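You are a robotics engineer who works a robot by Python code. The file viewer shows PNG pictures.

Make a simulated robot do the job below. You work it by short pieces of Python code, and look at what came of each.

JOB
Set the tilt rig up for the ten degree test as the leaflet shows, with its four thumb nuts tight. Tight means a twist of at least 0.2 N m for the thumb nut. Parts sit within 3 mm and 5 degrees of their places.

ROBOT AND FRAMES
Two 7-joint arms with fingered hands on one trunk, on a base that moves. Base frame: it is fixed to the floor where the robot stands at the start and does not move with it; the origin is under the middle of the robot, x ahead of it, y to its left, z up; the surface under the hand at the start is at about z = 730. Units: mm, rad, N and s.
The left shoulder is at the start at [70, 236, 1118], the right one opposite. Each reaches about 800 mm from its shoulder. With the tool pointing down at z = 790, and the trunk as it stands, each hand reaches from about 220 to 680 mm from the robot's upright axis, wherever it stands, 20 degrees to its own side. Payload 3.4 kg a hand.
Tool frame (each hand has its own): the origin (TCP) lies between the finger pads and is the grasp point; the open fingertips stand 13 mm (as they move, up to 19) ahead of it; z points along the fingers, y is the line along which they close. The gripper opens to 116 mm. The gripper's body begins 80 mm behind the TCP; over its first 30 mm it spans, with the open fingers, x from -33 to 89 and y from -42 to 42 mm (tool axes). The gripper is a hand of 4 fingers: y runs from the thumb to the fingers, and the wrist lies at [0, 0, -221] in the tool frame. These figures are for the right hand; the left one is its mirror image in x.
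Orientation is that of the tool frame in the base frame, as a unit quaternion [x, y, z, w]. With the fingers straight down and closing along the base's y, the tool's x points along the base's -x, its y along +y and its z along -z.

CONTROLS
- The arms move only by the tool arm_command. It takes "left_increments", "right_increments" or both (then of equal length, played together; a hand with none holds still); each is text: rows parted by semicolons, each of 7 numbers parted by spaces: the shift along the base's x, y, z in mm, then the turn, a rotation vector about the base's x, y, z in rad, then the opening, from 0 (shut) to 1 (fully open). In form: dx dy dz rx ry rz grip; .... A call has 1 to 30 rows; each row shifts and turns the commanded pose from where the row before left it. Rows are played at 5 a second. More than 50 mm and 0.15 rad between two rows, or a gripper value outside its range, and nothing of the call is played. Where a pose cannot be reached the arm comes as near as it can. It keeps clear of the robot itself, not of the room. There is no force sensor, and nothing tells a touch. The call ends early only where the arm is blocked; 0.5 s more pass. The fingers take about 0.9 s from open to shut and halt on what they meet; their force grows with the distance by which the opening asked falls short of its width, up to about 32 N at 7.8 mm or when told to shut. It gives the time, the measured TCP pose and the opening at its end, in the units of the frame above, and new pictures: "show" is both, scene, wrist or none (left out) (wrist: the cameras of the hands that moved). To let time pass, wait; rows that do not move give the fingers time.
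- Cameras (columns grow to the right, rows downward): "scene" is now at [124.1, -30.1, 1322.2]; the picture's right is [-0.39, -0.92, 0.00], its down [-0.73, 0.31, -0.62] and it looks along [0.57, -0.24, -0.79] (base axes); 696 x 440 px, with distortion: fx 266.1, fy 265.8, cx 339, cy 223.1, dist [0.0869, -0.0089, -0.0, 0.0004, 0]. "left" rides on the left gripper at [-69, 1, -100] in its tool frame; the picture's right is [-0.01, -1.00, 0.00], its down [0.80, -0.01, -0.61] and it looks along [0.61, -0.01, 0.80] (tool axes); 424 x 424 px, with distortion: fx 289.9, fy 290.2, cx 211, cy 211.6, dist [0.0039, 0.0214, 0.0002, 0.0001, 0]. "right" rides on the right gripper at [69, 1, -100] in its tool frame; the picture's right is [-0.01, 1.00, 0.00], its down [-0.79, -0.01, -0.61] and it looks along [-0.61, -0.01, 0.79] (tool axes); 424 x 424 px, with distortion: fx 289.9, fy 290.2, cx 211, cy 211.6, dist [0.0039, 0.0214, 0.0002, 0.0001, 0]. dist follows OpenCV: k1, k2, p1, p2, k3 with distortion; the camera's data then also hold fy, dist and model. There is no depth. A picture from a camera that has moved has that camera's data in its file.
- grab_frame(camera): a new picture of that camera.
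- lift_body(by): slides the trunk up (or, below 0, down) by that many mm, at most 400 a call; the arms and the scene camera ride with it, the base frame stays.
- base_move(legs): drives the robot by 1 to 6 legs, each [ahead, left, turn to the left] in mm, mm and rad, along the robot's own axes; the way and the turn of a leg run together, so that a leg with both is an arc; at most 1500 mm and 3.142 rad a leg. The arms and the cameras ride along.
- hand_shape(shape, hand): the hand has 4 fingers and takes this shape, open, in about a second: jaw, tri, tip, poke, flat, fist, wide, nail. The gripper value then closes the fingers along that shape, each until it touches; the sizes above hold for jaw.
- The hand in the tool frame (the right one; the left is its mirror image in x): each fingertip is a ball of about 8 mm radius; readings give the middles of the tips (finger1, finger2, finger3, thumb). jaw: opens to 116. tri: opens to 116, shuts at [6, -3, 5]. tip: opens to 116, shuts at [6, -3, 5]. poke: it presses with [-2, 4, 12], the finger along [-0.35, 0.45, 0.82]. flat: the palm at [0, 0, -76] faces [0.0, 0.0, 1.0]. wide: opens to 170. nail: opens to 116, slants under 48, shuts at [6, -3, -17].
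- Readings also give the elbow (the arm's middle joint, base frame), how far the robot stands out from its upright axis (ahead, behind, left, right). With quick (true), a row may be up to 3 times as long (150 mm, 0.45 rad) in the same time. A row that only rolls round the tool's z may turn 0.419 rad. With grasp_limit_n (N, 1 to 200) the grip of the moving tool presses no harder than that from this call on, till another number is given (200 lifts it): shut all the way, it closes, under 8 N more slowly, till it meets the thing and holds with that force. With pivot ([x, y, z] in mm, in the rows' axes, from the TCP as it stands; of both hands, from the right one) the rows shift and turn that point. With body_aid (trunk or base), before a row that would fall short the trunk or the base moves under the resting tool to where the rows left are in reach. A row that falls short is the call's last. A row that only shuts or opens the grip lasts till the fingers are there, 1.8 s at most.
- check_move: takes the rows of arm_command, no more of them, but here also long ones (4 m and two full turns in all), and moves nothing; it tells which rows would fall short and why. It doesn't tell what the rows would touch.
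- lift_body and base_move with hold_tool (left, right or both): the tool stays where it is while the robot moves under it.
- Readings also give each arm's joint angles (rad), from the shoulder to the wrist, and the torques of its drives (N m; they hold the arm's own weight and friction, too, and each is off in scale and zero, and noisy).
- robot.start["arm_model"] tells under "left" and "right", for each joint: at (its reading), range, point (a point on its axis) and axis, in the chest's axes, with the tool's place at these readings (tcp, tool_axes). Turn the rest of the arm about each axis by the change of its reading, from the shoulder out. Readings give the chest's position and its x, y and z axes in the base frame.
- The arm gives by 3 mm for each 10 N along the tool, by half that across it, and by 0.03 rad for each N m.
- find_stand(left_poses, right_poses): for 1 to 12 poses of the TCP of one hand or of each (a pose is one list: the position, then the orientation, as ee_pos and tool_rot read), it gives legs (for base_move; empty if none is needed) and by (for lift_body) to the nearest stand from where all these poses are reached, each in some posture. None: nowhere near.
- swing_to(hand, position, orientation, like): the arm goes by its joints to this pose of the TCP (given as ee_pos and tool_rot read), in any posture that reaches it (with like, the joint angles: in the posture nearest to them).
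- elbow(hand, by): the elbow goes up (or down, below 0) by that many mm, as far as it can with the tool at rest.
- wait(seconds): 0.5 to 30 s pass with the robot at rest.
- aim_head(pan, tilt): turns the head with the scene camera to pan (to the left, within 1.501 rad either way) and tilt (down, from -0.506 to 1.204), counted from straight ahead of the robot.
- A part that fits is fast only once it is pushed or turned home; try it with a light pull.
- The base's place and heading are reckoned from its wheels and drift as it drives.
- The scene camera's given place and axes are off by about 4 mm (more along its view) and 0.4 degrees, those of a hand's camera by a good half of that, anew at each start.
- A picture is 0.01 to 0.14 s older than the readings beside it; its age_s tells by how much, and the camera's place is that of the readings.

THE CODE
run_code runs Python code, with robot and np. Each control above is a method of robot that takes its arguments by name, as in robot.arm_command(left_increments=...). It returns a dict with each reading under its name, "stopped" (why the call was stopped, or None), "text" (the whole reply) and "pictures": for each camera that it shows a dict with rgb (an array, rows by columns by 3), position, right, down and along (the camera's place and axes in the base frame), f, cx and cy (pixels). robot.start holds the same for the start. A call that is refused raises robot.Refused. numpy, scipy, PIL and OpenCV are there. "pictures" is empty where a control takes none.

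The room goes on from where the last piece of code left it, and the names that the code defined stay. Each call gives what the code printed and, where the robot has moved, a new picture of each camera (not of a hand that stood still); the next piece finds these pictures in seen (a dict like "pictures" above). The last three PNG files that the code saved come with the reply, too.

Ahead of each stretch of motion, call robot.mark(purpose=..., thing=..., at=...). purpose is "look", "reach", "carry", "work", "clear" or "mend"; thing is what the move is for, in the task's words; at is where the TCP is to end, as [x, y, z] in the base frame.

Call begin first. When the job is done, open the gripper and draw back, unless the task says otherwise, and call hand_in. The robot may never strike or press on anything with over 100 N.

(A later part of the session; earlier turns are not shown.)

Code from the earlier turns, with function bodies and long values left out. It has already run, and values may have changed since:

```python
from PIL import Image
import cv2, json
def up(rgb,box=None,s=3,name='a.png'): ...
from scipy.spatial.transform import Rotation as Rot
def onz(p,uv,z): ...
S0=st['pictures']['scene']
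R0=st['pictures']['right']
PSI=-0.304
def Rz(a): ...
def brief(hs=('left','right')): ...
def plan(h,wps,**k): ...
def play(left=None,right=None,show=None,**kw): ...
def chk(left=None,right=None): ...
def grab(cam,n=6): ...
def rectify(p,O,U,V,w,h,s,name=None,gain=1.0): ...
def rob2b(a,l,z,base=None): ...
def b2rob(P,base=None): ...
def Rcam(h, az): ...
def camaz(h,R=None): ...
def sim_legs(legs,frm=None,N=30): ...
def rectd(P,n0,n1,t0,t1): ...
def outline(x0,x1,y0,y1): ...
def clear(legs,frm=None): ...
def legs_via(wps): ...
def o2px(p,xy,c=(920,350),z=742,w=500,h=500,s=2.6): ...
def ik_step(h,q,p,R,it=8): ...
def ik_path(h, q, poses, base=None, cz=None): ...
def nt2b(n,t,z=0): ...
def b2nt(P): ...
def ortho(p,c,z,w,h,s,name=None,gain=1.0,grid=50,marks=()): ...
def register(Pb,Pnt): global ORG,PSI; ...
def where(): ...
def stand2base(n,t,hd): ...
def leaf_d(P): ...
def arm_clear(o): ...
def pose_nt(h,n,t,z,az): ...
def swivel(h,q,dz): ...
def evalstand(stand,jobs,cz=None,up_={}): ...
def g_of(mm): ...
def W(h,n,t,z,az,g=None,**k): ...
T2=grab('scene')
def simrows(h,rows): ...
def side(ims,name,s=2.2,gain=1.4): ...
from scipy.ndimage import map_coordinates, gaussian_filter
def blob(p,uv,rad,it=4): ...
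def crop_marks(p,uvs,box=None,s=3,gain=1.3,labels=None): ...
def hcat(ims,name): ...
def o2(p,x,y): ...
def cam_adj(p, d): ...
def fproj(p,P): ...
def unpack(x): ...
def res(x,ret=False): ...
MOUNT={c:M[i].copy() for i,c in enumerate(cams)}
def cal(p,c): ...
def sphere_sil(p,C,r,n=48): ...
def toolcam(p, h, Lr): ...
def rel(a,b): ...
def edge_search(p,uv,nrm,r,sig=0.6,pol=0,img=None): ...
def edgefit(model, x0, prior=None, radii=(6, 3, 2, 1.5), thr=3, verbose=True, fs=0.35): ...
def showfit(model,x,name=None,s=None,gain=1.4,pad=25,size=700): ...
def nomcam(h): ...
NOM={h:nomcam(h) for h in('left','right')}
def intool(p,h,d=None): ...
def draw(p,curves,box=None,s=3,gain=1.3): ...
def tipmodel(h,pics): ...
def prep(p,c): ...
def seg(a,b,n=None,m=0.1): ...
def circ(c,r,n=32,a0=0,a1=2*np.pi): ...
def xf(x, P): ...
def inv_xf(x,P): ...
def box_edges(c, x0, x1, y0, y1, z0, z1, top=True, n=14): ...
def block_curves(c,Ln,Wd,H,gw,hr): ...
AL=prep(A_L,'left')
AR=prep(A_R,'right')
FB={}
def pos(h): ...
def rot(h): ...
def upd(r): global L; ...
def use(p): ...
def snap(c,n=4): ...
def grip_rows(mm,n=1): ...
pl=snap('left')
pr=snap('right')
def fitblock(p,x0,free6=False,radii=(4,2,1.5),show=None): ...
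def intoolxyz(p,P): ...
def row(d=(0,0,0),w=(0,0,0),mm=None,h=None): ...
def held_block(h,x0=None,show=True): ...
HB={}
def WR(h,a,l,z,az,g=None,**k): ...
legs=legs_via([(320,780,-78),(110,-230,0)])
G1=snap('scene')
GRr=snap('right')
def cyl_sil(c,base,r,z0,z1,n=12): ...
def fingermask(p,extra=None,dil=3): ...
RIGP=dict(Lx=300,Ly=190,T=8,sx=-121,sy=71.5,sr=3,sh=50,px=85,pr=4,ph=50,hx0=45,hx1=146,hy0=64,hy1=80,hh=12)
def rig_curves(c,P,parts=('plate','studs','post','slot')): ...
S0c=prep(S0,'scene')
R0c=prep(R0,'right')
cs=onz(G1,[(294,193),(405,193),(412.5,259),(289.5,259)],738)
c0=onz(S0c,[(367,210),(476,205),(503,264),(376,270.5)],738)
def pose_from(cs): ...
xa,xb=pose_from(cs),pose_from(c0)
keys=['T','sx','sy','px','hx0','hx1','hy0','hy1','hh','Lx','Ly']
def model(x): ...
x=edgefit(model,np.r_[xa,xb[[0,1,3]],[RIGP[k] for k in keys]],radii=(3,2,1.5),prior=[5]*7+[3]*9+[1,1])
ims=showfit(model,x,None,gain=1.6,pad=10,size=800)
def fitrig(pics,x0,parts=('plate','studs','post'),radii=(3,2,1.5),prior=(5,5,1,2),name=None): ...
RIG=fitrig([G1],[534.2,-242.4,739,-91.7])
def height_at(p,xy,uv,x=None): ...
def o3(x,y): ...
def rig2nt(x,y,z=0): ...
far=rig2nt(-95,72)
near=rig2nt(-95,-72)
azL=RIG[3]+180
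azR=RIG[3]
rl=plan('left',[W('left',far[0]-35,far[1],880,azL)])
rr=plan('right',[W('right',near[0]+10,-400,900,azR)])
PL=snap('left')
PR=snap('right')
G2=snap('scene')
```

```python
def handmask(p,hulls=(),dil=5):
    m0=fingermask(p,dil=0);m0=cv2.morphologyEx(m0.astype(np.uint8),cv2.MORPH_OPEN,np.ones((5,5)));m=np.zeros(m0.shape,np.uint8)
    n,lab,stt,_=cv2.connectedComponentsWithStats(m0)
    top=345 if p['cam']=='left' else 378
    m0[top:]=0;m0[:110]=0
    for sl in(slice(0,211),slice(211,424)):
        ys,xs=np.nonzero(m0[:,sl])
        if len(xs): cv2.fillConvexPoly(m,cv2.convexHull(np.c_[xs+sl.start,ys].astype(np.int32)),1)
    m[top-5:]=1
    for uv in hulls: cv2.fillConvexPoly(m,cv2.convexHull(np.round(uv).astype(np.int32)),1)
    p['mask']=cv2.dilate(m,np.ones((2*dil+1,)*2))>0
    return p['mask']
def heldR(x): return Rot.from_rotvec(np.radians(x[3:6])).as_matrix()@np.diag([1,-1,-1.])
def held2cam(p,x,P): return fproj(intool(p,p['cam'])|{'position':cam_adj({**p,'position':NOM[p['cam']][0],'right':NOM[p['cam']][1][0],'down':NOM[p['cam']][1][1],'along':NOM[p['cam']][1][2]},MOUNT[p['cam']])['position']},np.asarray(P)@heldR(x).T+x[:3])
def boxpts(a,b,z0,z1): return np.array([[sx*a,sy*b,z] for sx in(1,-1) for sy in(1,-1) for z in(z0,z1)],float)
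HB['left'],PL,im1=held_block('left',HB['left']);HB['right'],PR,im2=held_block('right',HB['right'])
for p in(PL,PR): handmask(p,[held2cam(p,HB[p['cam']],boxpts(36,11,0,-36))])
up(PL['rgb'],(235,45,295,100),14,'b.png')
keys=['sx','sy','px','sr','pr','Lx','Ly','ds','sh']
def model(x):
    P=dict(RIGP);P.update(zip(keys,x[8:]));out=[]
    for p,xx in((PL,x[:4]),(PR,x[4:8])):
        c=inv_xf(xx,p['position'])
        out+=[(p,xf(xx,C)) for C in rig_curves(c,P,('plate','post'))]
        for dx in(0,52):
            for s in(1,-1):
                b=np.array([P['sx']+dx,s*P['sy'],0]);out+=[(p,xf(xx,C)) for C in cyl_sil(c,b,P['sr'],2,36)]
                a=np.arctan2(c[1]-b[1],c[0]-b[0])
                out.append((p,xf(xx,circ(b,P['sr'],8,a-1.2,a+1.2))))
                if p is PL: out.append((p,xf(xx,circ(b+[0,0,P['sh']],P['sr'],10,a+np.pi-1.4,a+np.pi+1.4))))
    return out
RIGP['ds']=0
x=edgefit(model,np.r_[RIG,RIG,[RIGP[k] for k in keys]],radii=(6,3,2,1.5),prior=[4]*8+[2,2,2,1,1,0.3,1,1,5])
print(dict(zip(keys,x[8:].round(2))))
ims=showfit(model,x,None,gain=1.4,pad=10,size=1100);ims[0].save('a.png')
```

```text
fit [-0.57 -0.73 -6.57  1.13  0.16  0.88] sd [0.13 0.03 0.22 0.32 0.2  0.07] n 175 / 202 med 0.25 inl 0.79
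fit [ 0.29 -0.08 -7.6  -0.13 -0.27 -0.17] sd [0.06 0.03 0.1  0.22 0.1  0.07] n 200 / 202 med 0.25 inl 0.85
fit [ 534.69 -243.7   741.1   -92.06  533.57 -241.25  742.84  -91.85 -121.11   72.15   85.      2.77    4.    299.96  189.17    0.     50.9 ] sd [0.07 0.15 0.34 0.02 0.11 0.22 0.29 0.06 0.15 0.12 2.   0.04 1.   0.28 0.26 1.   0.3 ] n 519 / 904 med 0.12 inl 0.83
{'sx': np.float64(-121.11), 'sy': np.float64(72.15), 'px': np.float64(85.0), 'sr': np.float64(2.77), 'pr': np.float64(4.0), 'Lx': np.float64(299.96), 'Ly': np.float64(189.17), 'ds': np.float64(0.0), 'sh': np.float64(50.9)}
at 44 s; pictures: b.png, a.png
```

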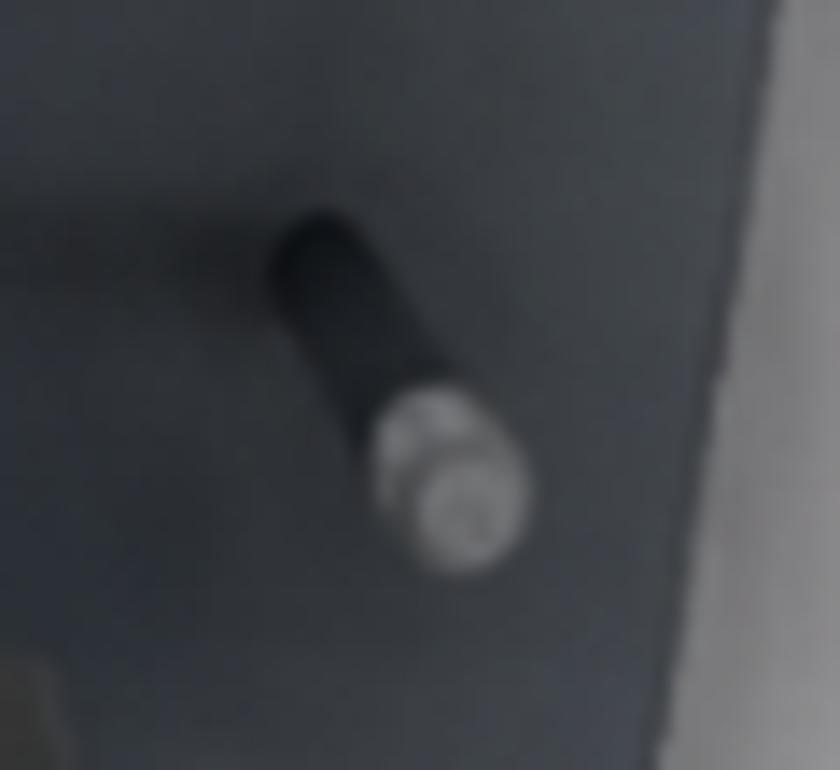

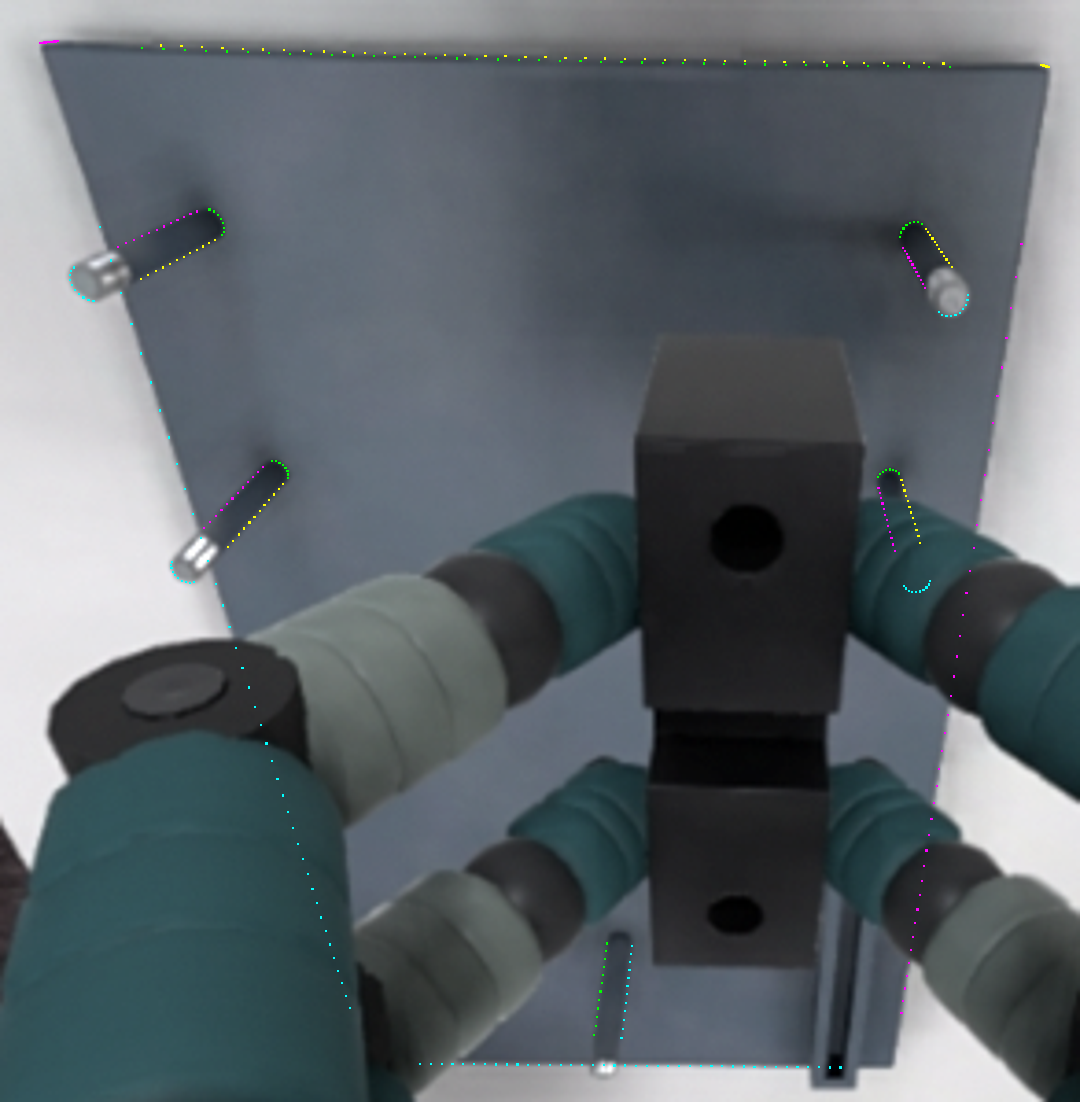

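```python
GAM=[1.0]
def edge_search(p,uv,nrm,r,sig=0.5,pol=0):
    if '_g' not in p:
        p['_g']={}
    if 'd' not in p['_g']: p['_g']['d']=gaussian_filter(np.sqrt(p['rgb'].astype(float)+4)*12,(sig,sig,0))
    if GAM[0] not in p['_g']: p['_g'][GAM[0]]=gaussian_filter((p['rgb'].astype(float)/255)**GAM[0],(sig,sig,0))
    s=np.arange(-r-2.5,r+2.51,0.25);t=np.c_[-nrm[:,1],nrm[:,0]]
    def samp(img):
        V=0
        for k in(-1,0,1):
            xy=uv[:,None,:]+s[None,:,None]*nrm[:,None,:]+k*0.7*t[:,None,:]
            V=V+np.stack([map_coordinates(img[...,c],[xy[...,1],xy[...,0]],order=1,mode='nearest') for c in range(3)],-1)/3
        return V[:,4:]-V[:,:-4]
    D=samp(p['_g']['d']);sc=s[2:-2];g=np.linalg.norm(D,axis=2)
    if np.any(pol): g=np.where((np.reshape(pol,(-1,1))==0)|(np.sign(D.sum(2))==np.reshape(pol,(-1,1))),g,0)
    w=g*np.exp(-0.5*(sc/(r*1.2))**2)*(np.abs(sc)<=r+0.01);j=w.argmax(1);i=np.arange(len(uv))
    for _ in range(3):
        jl=np.clip(j-1,0,len(sc)-1);jr=np.clip(j+1,0,len(sc)-1);j=np.where(g[i,jl]>g[i,j],jl,np.where(g[i,jr]>g[i,j],jr,j))
    pk=g[i,j];u=D[i,j]/(np.linalg.norm(D[i,j],axis=1,keepdims=True)+1e-9)
    g2=np.clip((samp(p['_g'][GAM[0]])*u[:,None,:]).sum(2),0,None)*(np.abs(sc[None]-sc[j][:,None])<=1.76)
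    ww=np.clip(g2-0.5*g2.max(1,keepdims=True),0,None);off=(ww*sc).sum(1)/(ww.sum(1)+1e-12)
    H,W_=p['rgb'].shape[:2]
    ok=(np.abs(sc[j])<r+0.7)&(uv[:,0]>2)&(uv[:,1]>2)&(uv[:,0]<W_-3)&(uv[:,1]<H-3)&(ww.sum(1)>0)
    return off,pk*ok
for p in(AL,AR,PL,PR,pl,pr,G1,G2): edge_search(p,np.zeros((1,2)),np.ones((1,2)),1)
keys=['sx','sy','sr','Ly','sh']
for gm in(0.5,1.0,1.6,2.2):
    GAM[0]=gm;print('gamma',gm)
    for h,p in(('left',pl),('right',pr)):
        def model(x,p=p): return [(p,xf(x[:4],C)) for C in block_curves(inv_xf(x[:4],p['position']),*x[4:])]
        x=edgefit(model,np.r_[FB[h][:4],72,22,36,11,3.6],radii=(4,2,1.5))
    def model(x):
        P=dict(RIGP);P.update(zip(keys,x[4:]));out=[];p=PL;xx=x[:4];c=inv_xf(xx,p['position'])
        out+=[(p,xf(xx,C)) for C in(seg([-150,-P['Ly']/2,0],[-50,-P['Ly']/2,0],30),seg([-150,P['Ly']/2,0],[-50,P['Ly']/2,0],30))]
        for dx in(0,52):
            for s in(1,-1):
                b=np.array([P['sx']+dx,s*P['sy'],0]);out+=[(p,xf(xx,C)) for C in cyl_sil(c,b,P['sr'],2,36)]
                a=np.arctan2(c[1]-b[1],c[0]-b[0])
                out.append((p,xf(xx,circ(b,P['sr'],8,a-1.2,a+1.2))))
                out.append((p,xf(xx,circ(b+[0,0,P['sh']],P['sr'],10,a+np.pi-1.4,a+np.pi+1.4))))
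        return out
    x=edgefit(model,[534.69,-243.7,741.1,-92.06,-121,72,2.9,190,51],radii=(2,1.5),prior=[4]*4+[0.01,2,1,2,5])
```

```text
gamma 0.5
fit [839.91 200.07 767.13 -98.4   71.27  21.71  36.41  10.94   3.51] sd [0.04 0.14 0.21 0.06 0.18 0.07 0.33 0.1  0.04] n 202 / 202 med 0.11 inl 0.99
fit [770.85 373.99 768.53 -46.03  71.95  21.54  34.98  10.75   3.52] sd [0.12 0.13 0.25 0.06 0.2  0.08 0.28 0.14 0.04] n 197 / 202 med 0.2 inl 0.95
fit [ 534.73 -243.53  741.48  -92.12 -121.     72.06    2.76  189.1    50.89] sd [0.09 0.12 0.52 0.04 0.01 0.16 0.04 0.42 0.34] n 185 / 228 med 0.13 inl 0.94
gamma 1.0
fit [839.9  200.03 767.23 -98.39  71.27  21.75  36.49  11.09   3.64] sd [0.03 0.13 0.2  0.06 0.18 0.07 0.33 0.1  0.04] n 202 / 202 med 0.1 inl 0.99
fit [770.83 374.04 768.6  -46.05  71.97  21.63  34.99  10.98   3.66] sd [0.11 0.11 0.21 0.06 0.18 0.08 0.28 0.12 0.04] n 196 / 202 med 0.16 inl 0.98
fit [ 534.73 -243.52  741.41  -92.11 -121.     72.04    2.8   189.23   50.95] sd [0.09 0.12 0.52 0.04 0.01 0.15 0.04 0.42 0.33] n 186 / 228 med 0.13 inl 0.95
gamma 1.6
fit [839.9  200.02 767.26 -98.38  71.35  21.81  36.51  11.24   3.75] sd [0.04 0.14 0.2  0.06 0.18 0.07 0.33 0.1  0.04] n 202 / 202 med 0.11 inl 0.98
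fit [770.83 374.06 768.63 -46.08  72.01  21.73  35.03  11.13   3.76] sd [0.1  0.11 0.2  0.06 0.17 0.07 0.27 0.12 0.04] n 196 / 202 med 0.13 inl 0.94
fit [ 534.74 -243.5   741.34  -92.11 -121.     72.03    2.83  189.38   51.03] sd [0.09 0.12 0.51 0.04 0.01 0.15 0.04 0.42 0.33] n 186 / 228 med 0.12 inl 0.94
gamma 2.2
fit [839.9  200.03 767.28 -98.37  71.41  21.87  36.57  11.35   3.82] sd [0.04 0.14 0.21 0.06 0.18 0.07 0.33 0.11 0.04] n 202 / 202 med 0.14 inl 0.97
fit [770.83 374.07 768.64 -46.11  72.04  21.81  35.1   11.23   3.83] sd [0.1  0.11 0.19 0.06 0.17 0.08 0.28 0.12 0.04] n 196 / 202 med 0.14 inl 0.92
fit [ 534.73 -243.49  741.26  -92.1  -121.     72.02    2.87  189.53   51.09] sd [0.09 0.12 0.51 0.04 0.01 0.15 0.04 0.41 0.33] n 186 / 228 med 0.11 inl 0.94
at 44 s; pictures: none, as the robot has not moved
```

```python
GAM[0]=1.8
def intool(p,h=None,d=None):
    h=h or p['cam'];q=dict(p);q.pop('mask',None);q['position']=NOM[h][0].copy();q['right'],q['down'],q['along']=NOM[h][1]
    return cam_adj(q,MOUNT[h] if d is None else d)
def held2cam(p,x,P): return fproj(intool(p),np.asarray(P)@heldR(x).T+x[:3])
def fitheld(p,curves,x0,prior=(3,3,3,2,2,2),radii=(4,2,1.5),mask=None,gain=2.0,thr=2):
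    q=intool(p)
    if mask is not None:q['mask']=mask
    def model(x):
        R=heldR(x);c=R.T@(q['position']-x[:3])
        return [(q,C@R.T+x[:3]) for C in curves(c)]
    x=edgefit(model,x0,prior=prior,radii=radii,thr=thr)
    return x,showfit(model,x,None,gain=gain)[0]
blkc=lambda c:block_curves(c,71.9,21.9,36,11.3,3.8)
RIGP.update(sx=-121,sy=72,sr=2.87,sh=51,Ly=189.6,Lx=299.8,T=10)
def rig_hand_curves(c,studs=((0,1),(52,1),(0,-1),(52,-1)),z0=0,edges=True):
    P=RIGP;out=[];a_,b_=P['Lx']/2,P['Ly']/2
    if edges:
        out+=[seg([-a_,s*b_,0],[a_,s*b_,0],60,0.02) for s in(1,-1) if s*c[1]<b_-3]+[seg([s*a_,-b_,0],[s*a_,b_,0],40,0.03) for s in(1,-1) if s*c[0]<a_-3]
    for dx,s in studs:
        b=np.array([P['sx']+dx,s*P['sy'],0]);a=np.arctan2(c[1]-b[1],c[0]-b[0])
        if z0<30: out+=cyl_sil(c,b,P['sr'],z0+2,36)
        else: out+=cyl_sil(c,b,P['sr'],z0+1,50,6)
        out.append(circ(b+[0,0,z0],P['sr'],8,a-1.2,a+1.2));out.append(circ(b+[0,0,P['sh']],P['sr'],10,a+np.pi-1.4,a+np.pi+1.4))
    return out
def fitw(p,curves,x0,prior=(3,3,1.5,1,0.2,0.2),radii=(5,3,2,1.5),gain=1.5,thr=3,size=800,pad=12):
    x0=np.r_[x0[:4],0,0] if len(x0)==4 else np.array(x0,float)
    ps=p if isinstance(p,list) else [p]
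    def model(x): return [(q,xf(x,C)) for q in ps for C in curves(inv_xf(x,q['position']))]
    x=edgefit(model,x0,prior=prior,radii=radii,thr=thr)
    def m2(x):
        out=[]
        for q,C in model(x):
            uv=fproj(q,C);H,W_=q['rgb'].shape[:2];k=(uv[:,0]>0)&(uv[:,0]<W_-1)&(uv[:,1]>0)&(uv[:,1]<H-1)
            if 'mask' in q: ij=np.clip(uv.round().astype(int),0,[W_-1,H-1]);k&=~q['mask'][ij[:,1],ij[:,0]]
            out.append((q,C,k))
        return out
    ims=showfit(m2,x,None,gain=gain,size=size,pad=pad)
    return x,(ims[0] if len(ims)==1 else ims)
def objR(x):
    R=Rz(np.radians(x[3])+PSI)
    return R*Rot.from_rotvec(np.radians([x[4],x[5],0])) if len(x)>4 else R
def tool_for(xh,xw,loc,Rloc=None):
    # tool pose that puts the held object's origin at loc (frame xw), turned by Rloc in that frame
    Ro=objR(xw)*(Rloc or Rot.identity());Rt=Ro*Rot.from_matrix(heldR(xh)).inv()
    return xf(xw,[loc])[0]-Rt.apply(xh[:3]),Rt
def held_in(p,xh,xw,pts=((0,0,0),)):
    P=p['tR'].apply(np.array(pts,float)@heldR(xh).T+xh[:3])+p['tp'];R=objR(xw).inv()*p['tR']*Rot.from_matrix(heldR(xh))
    return inv_xf(xw,P),np.degrees(R.as_rotvec())
HB['left'],im1=fitheld(PL,blkc,HB['left'])
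xw,im2=fitw(PL,rig_hand_curves,[534.7,-243.5,741.2,-92.1]);hcat([im1,im2],'a.png')
use(PL)
p1,R1=tool_for(HB['left'],xw,[-95,72,36+51+25]);p2,R2=tool_for(HB['left'],xw,[-95,72,36+51+7])
r=play(left=plan('left',[dict(p=p1,R=R1,v=25),dict(p=p2,R=R2,v=10)]))
def blockcheck(h,sy,studs):
    p=snap(h);HB[h],im1=fitheld(p,blkc,HB[h],prior=(1,1,1,1,1,1));handmask(p,[held2cam(p,HB[h],boxpts(36,11,0,-36))],dil=3)
    x,im2=fitw(p,lambda c:rig_hand_curves(c,studs),xw);hcat([im1,im2],'b.png')
    P,a=held_in(p,HB[h],x,[(-26,0,-36),(26,0,-36)]);print('hole errors',P-[[-121,sy,0],[-69,sy,0]],'tilt',a)
    return p,x
PL2,xw2=blockcheck('left',72,((0,1),(52,1),(0,-1),(52,-1)))
```

```text
fit [-0.37 -0.74 -6.22  1.26  0.4   0.86] sd [0.1  0.03 0.17 0.25 0.15 0.08] n 189 / 202 med 0.28 inl 0.75
fit [ 534.76 -243.5   741.43  -92.06    0.14   -0.06] sd [0.08 0.06 0.18 0.04 0.09 0.08] n 170 / 328 med 0.08 inl 0.94
fit [-0.57 -0.82 -6.71  0.57  0.25  0.87] sd [0.08 0.03 0.14 0.22 0.12 0.08] n 200 / 202 med 0.31 inl 0.76
fit [ 534.73 -242.33  741.33  -92.06    0.26    0.1 ] sd [0.15 0.12 0.38 0.08 0.17 0.18] n 45 / 328 med 0.15 inl 0.96
hole errors [[ 0.95  0.51 58.42]
 [ 0.95  0.67 58.4 ]] tilt [-0.83  0.02  0.17]
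at 46 s; pictures: scene, left, a.png, b.png
```

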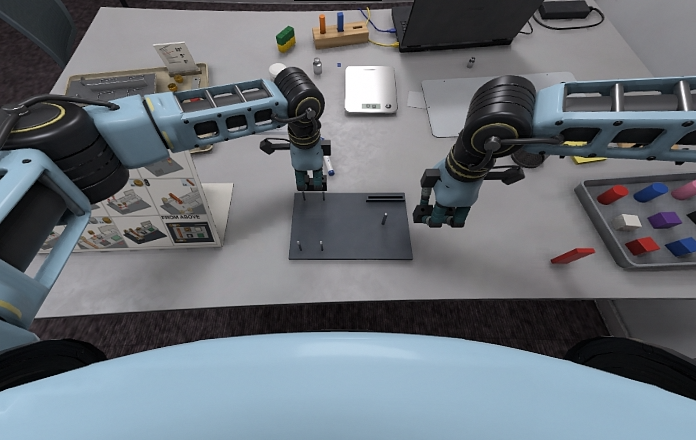

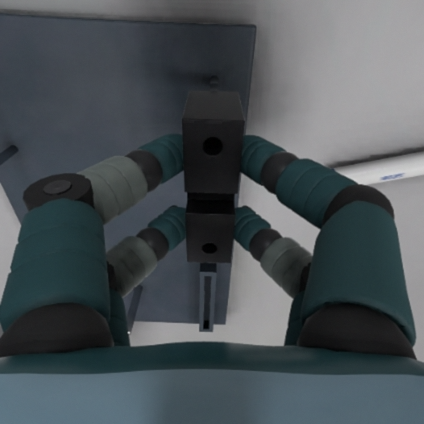

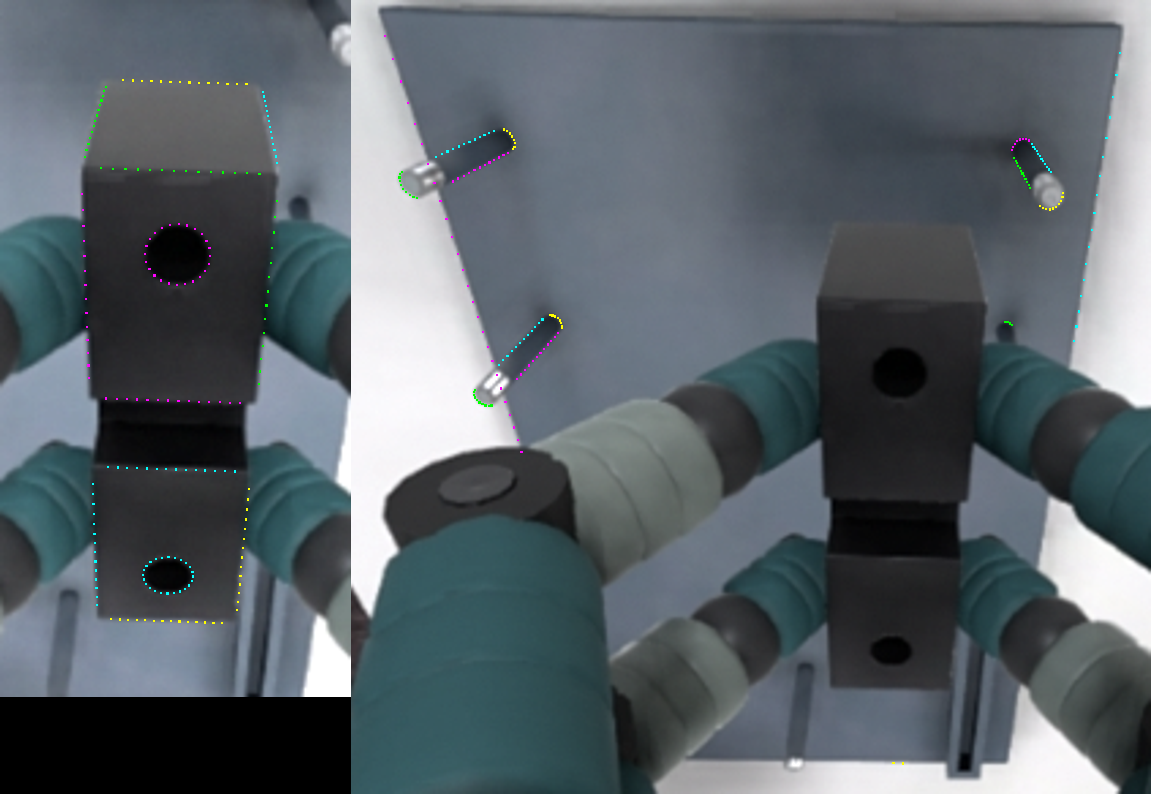

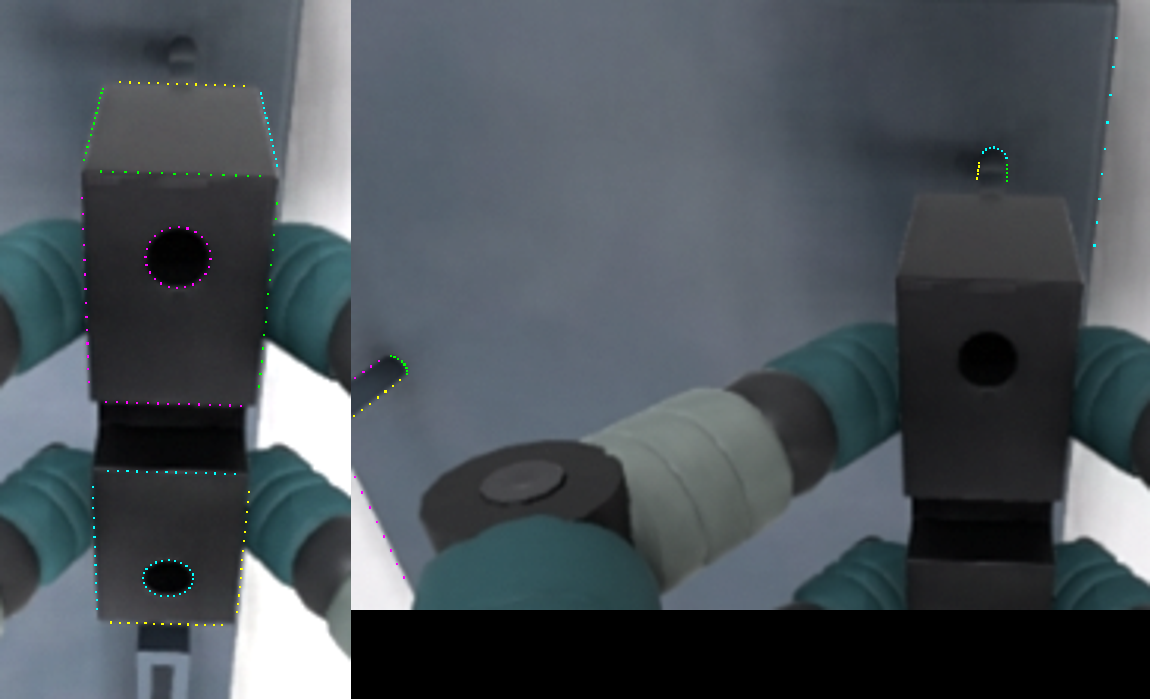

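```python
def servo_to(h,p,xh,xw,loc,Rloc=None,v=8,rotgain=1.0):
    use(p);pt,Rt=tool_for(xh,xw,loc,Rloc)
    if rotgain<1: Rt=Rot.from_rotvec((Rt*rot(h).inv()).as_rotvec()*rotgain)*rot(h);pt=xf(xw,[loc])[0]-Rt.apply(xh[:3])
    print('step (rig axes)',objR(xw).inv().apply(pt-pos(h)),np.degrees((Rt*rot(h).inv()).as_rotvec()))
    return play(**{h:plan(h,[dict(p=pt,R=Rt,v=v)])})
xw=xw2
r=servo_to('left',PL2,HB['left'],xw2,[-95,72,36+53.5],rotgain=0.6)
PL2,xw2=blockcheck('left',72,((0,1),(52,1),(0,-1),(52,-1)));brief(['left'])
```

```text
step (rig axes) [-0.96 -1.05 -4.92] [-0.19 -0.46 -0.11]
fit [-0.43 -0.79 -6.37  0.22  0.27  0.81] sd [0.07 0.03 0.12 0.25 0.1  0.07] n 198 / 202 med 0.25 inl 0.79
fit [ 535.59 -241.89  741.35  -91.88    0.35    0.19] sd [0.15 0.12 0.36 0.08 0.17 0.17] n 41 / 328 med 0.06 inl 0.98
hole errors [[-0.3  -1.03 52.83]
 [-0.3  -0.89 52.98]] tilt [-0.78 -0.18  0.15]
t 46.9 stopped None base [-12.6, -223.8, -0.372] chest z 1176.2 head [0.0, 1.1]
  left [ 476.37 -341.17  824.65] z [-0.01  0.01 -1.  ] y [-0.94  0.34  0.01] gap 20.9 jaw q [1.306, 0.375, -1.609, 1.41, -1.789, 1.405, 1.072] tau [10.1, -0.73, 4.11, 1.59, 0.27, 0.0, 0.23] elb [405.6, -52.2, 1104.0]
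at 47 s; pictures: scene, left, b.png
```

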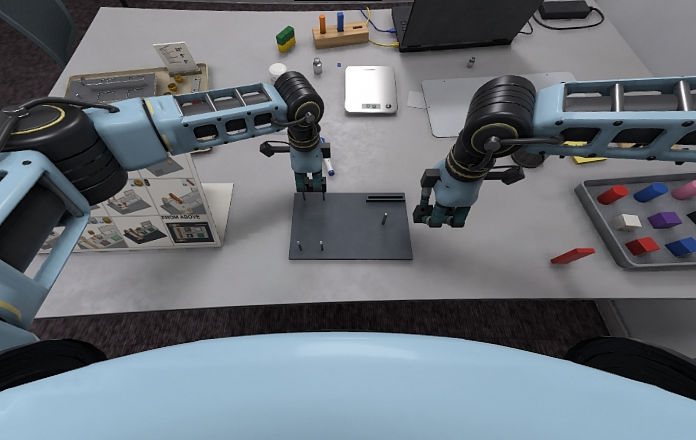

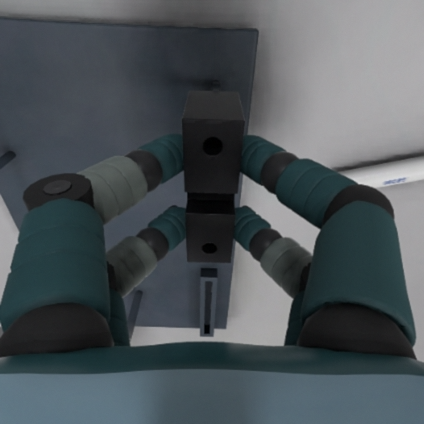

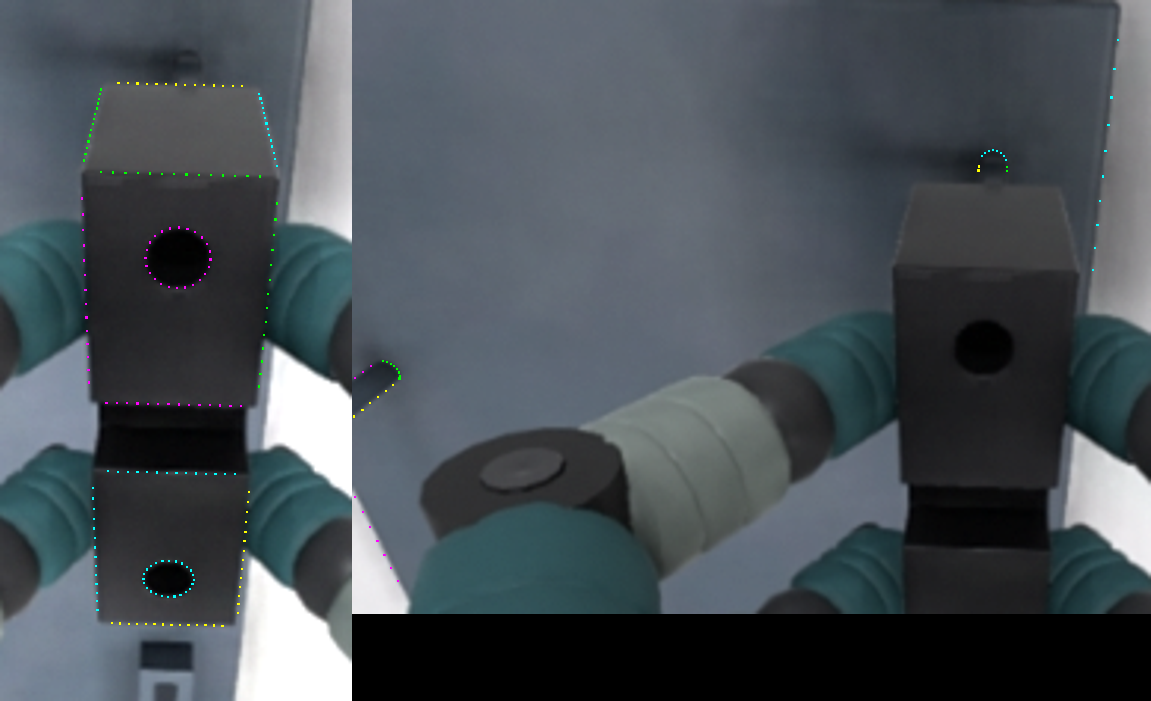

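```python
p=snap('left',20)
for x0 in([-0.4,-0.8,-6.4,1.3,0.2,0.8],[-0.4,-0.8,-6.4,-0.5,0.2,0.8]):
    xh,im=fitheld(p,blkc,x0,radii=(3,2,1.5),thr=1)
a=p['rgb'][60:130,170:256].astype(float);a=(a-a.min())*4
Image.fromarray(np.clip(a,0,255).astype(np.uint8)).resize((86*12,70*12),Image.BICUBIC).save('a.png')
q=intool(p);R=heldR(xh)
draw(q,[C@R.T+xh[:3] for C in blkc(R.T@(q['position']-xh[:3]))],(170,60,256,130),12,2.6).save('b.png')
```

```text
fit [-0.42 -0.79 -6.34  0.11  0.27  0.82] sd [0.07 0.03 0.12 0.21 0.1  0.07] n 200 / 202 med 0.26 inl 0.78
fit [-0.42 -0.79 -6.34  0.08  0.27  0.82] sd [0.07 0.03 0.12 0.2  0.1  0.07] n 200 / 202 med 0.26 inl 0.78
at 47 s; pictures: a.png, b.png
```

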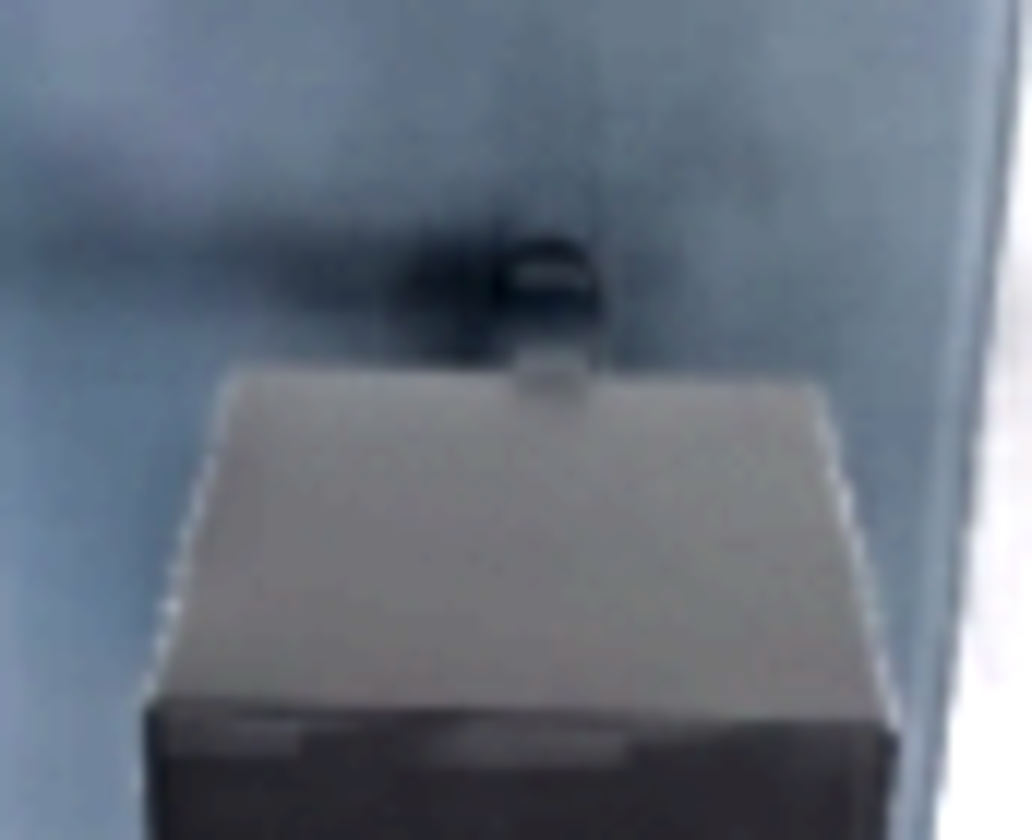

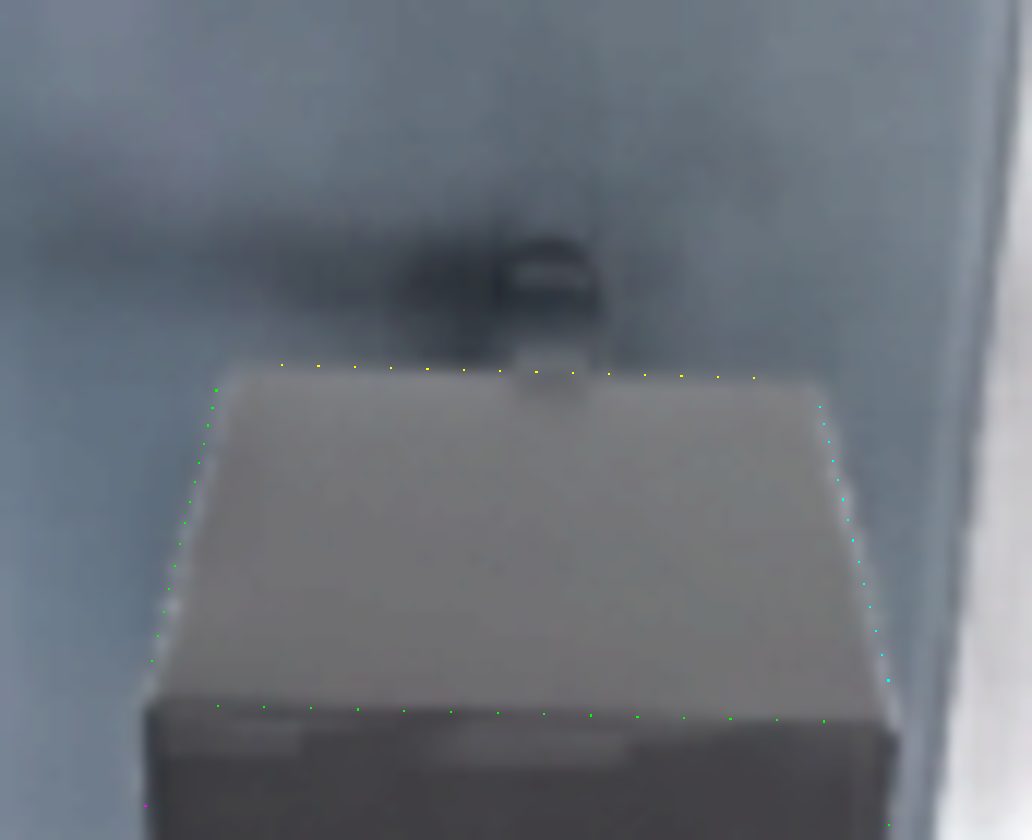

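```python
def rigstep(h,steps,xw_=None,mm=None,**kw):
    R=objR((xw if xw_ is None else xw_)[:4])
    return play(**{h:[row(R.apply(s),mm=mm,h=h) for s in steps]},**kw)
r=rigstep('left',[(0.3,0.8,0),(0,0,-1.5),(0,0,-3),(0,0,-3.5)])
PL2,xw2=blockcheck('left',72,((0,1),(52,1),(0,-1),(52,-1)));brief(['left'])
```

```text
fit [-0.4  -0.79 -6.32  0.1   0.35  0.94] sd [0.07 0.03 0.12 0.22 0.1  0.07] n 199 / 202 med 0.23 inl 0.77
fit [ 534.6  -241.32  741.48  -92.07    0.33    0.22] sd [0.15 0.13 0.35 0.08 0.17 0.17] n 35 / 328 med 0.09 inl 1.0
hole errors [[-0.77 -0.83 45.52]
 [-0.78 -0.77 45.84]] tilt [-0.9  -0.35  0.06]
t 48.4 stopped None base [-12.6, -223.8, -0.372] chest z 1175.1 head [0.0, 1.1]
  left [ 476.33 -340.19  817.62] z [-0.01  0.01 -1.  ] y [-0.94  0.35  0.01] gap 20.9 jaw q [1.295, 0.372, -1.616, 1.398, -1.796, 1.393, 1.065] tau [10.36, 0.63, 3.88, 1.71, 0.2, 0.19, 0.25] elb [403.4, -51.6, 1102.8]
at 48 s; pictures: scene, left, b.png
```

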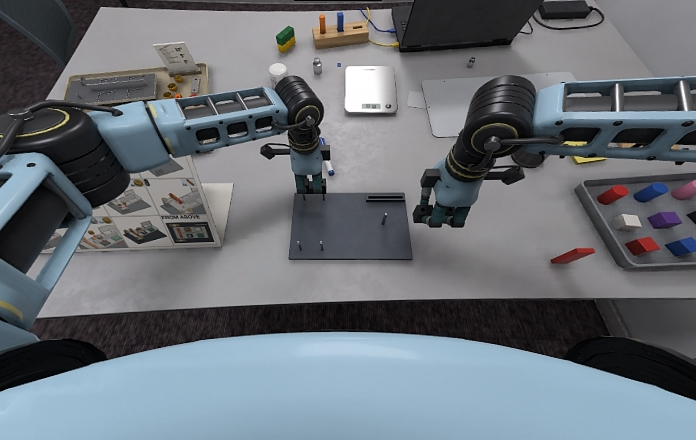

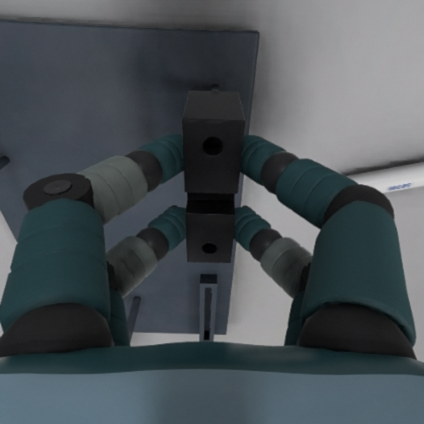

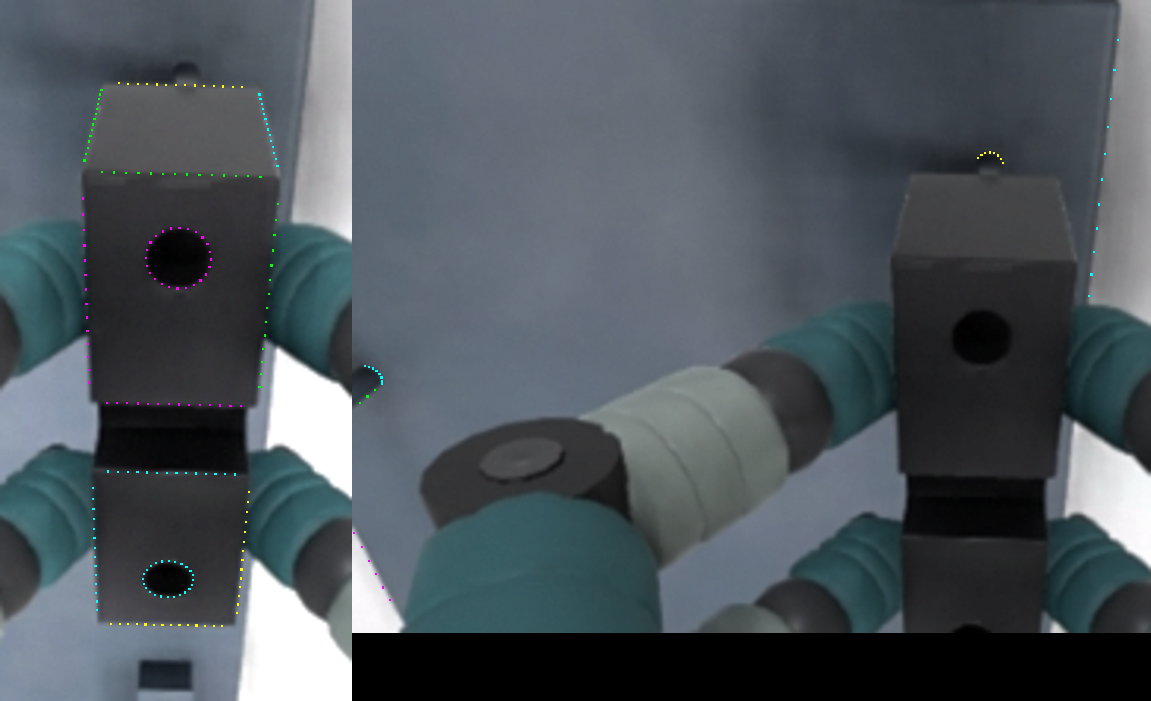

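```python
r=rigstep('left',[(0.3,0.4,-5),(0.2,0.3,-10),(0,0,-12),(0,0,-10),(0,0,-6),(0,0,-2.5)])
p=snap('left');xh,im=fitheld(p,blkc,HB['left'],prior=(1,1,1,1,1,1));brief(['left'])
print(held_in(p,xh,xw2,[(-26,0,-36),(26,0,-36)]))
up(np.clip(p['rgb']*1.8,0,255).astype(np.uint8),(130,60,300,280),4,'a.png')
```

```text
fit [-0.48 -0.73 -6.51  0.2   0.44  1.09] sd [0.07 0.04 0.13 0.21 0.11 0.08] n 195 / 202 med 0.34 inl 0.72
t 50.0 stopped None base [-12.6, -223.8, -0.372] chest z 1175.2 head [0.0, 1.1]
  left [ 477.2  -341.69  772.72] z [-0.01  0.01 -1.  ] y [-0.94  0.35  0.01] gap 20.6 jaw q [1.223, 0.33, -1.649, 1.295, -1.836, 1.311, 1.028] tau [9.98, 0.46, 3.3, 1.9, 0.03, 0.2, 0.29] elb [398.2, -59.5, 1083.1]
(array([[-120.56,   72.27,    0.77],
       [ -68.56,   72.27,    1.17]]), array([-0.86, -0.44, -0.01]))
at 50 s; pictures: scene, left, a.png
```

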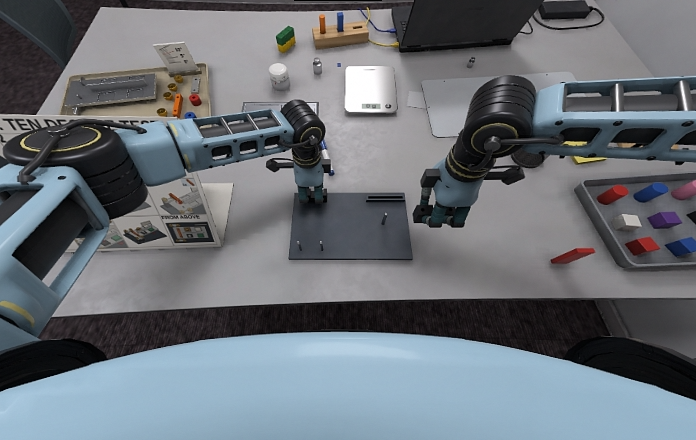

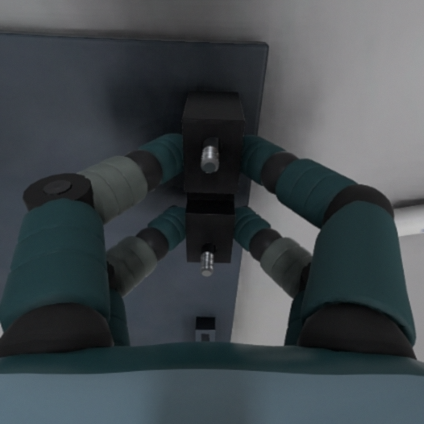

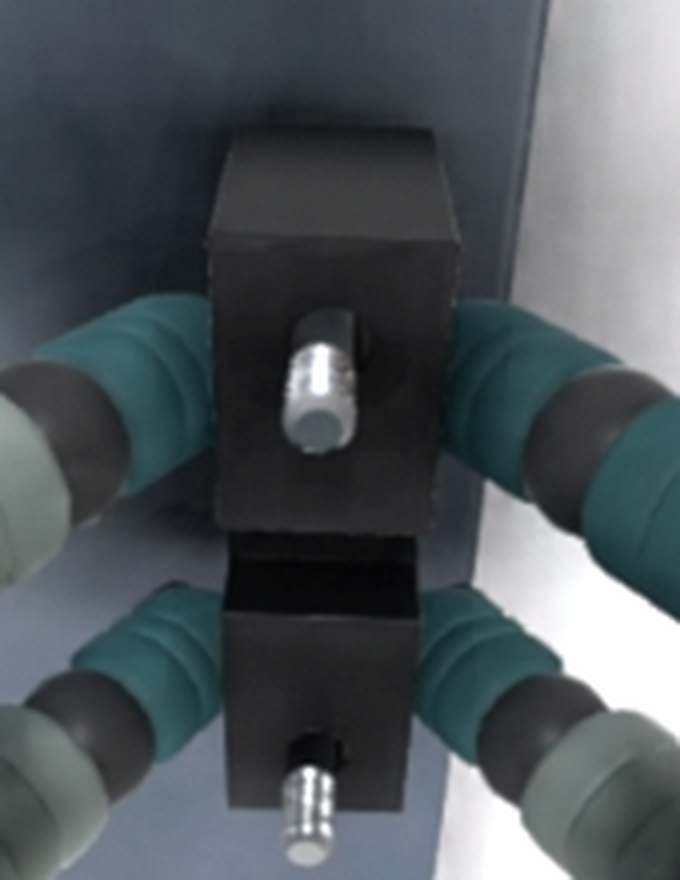

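```python
RIG=np.r_[xw2[:4]];RIG[:2]=[534.7,-242.2]
robot.mark(purpose="clear",thing="bearing block",at=list(rob2b(400,200,1080)))
r=play(left=[row((0,0,-1),h='left'),row(mm=40)])
robot.mark(purpose="carry",thing="bearing block onto the near studs",at=list(xf(RIG,[[-95,-72,29]])[0]))
near=rig2nt(-95,-72);pl_=b2nt(pos('left'))
rl=plan('left',[W('left',pl_[0],pl_[1],850,azL,50,v=30),WR('left',400,200,1080,45,116)])
rr=[row(h='right')]*4+plan('right',[W('right',near[0]+35,near[1],880,azR)],vmax=40)
o=simrows('left',rl);o=simrows('right',rr)
r=play(left=rl,right=rr);brief()
PR=snap('right',8)
HB['right'],im1=fitheld(PR,blkc,HB['right']);handmask(PR,[held2cam(PR,HB['right'],boxpts(36,11,0,-36))],dil=3)
xw,im2=fitw(PR,lambda c:rig_hand_curves(c,((0,-1),(52,-1)))+rig_hand_curves(c,((0,1),(52,1)),36,False),RIG);hcat([im1,im2],'a.png')
```

```text
left rows 11 err 0.0/0.000 clr 73 q [ 1.69  0.97 -1.3   2.03 -1.33  1.87  0.32] elb [ 371.  236. 1205.]
right rows 13 err 0.0/0.000 clr 145 q [ 1.6   0.05 -1.83  1.58 -1.54  1.32  1.51] elb [ 446. -435. 1177.]
t 55.2 stopped None base [-12.6, -223.8, -0.372] chest z 1176.9 head [0.0, 1.1]
  left [ 432.9 -183.9 1077.5] z [-0.01 -0.   -1.  ] y [-0.4   0.92  0.  ] gap 115.8 jaw q [1.695, 0.953, -1.304, 2.035, -1.333, 1.862, 0.335] tau [6.92, 0.0, 3.78, -0.11, 0.29, 0.0, 0.24] elb [379.1, 101.0, 1206.0]
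  right [ 376.1 -302.1  879.1] z [-0. -0. -1.] y [-0.93  0.36 -0.  ] gap 18.8 jaw q [1.595, 0.075, -1.819, 1.609, -1.559, 1.325, 1.532] tau [13.08, 0.98, 6.55, -0.07, -0.06, 0.01, 0.03] elb [228.7, -560.0, 1181.5]
fit [-0.05 -0.38 -7.29 -0.55  0.04 -0.46] sd [0.06 0.03 0.1  0.17 0.09 0.08] n 201 / 202 med 0.21 inl 0.93
fit [ 533.8  -241.26  741.62  -92.04   -0.08    0.07] sd [0.11 0.08 0.21 0.05 0.11 0.1 ] n 146 / 344 med 0.15 inl 0.83
at 55 s; pictures: scene, right, left, a.png
```

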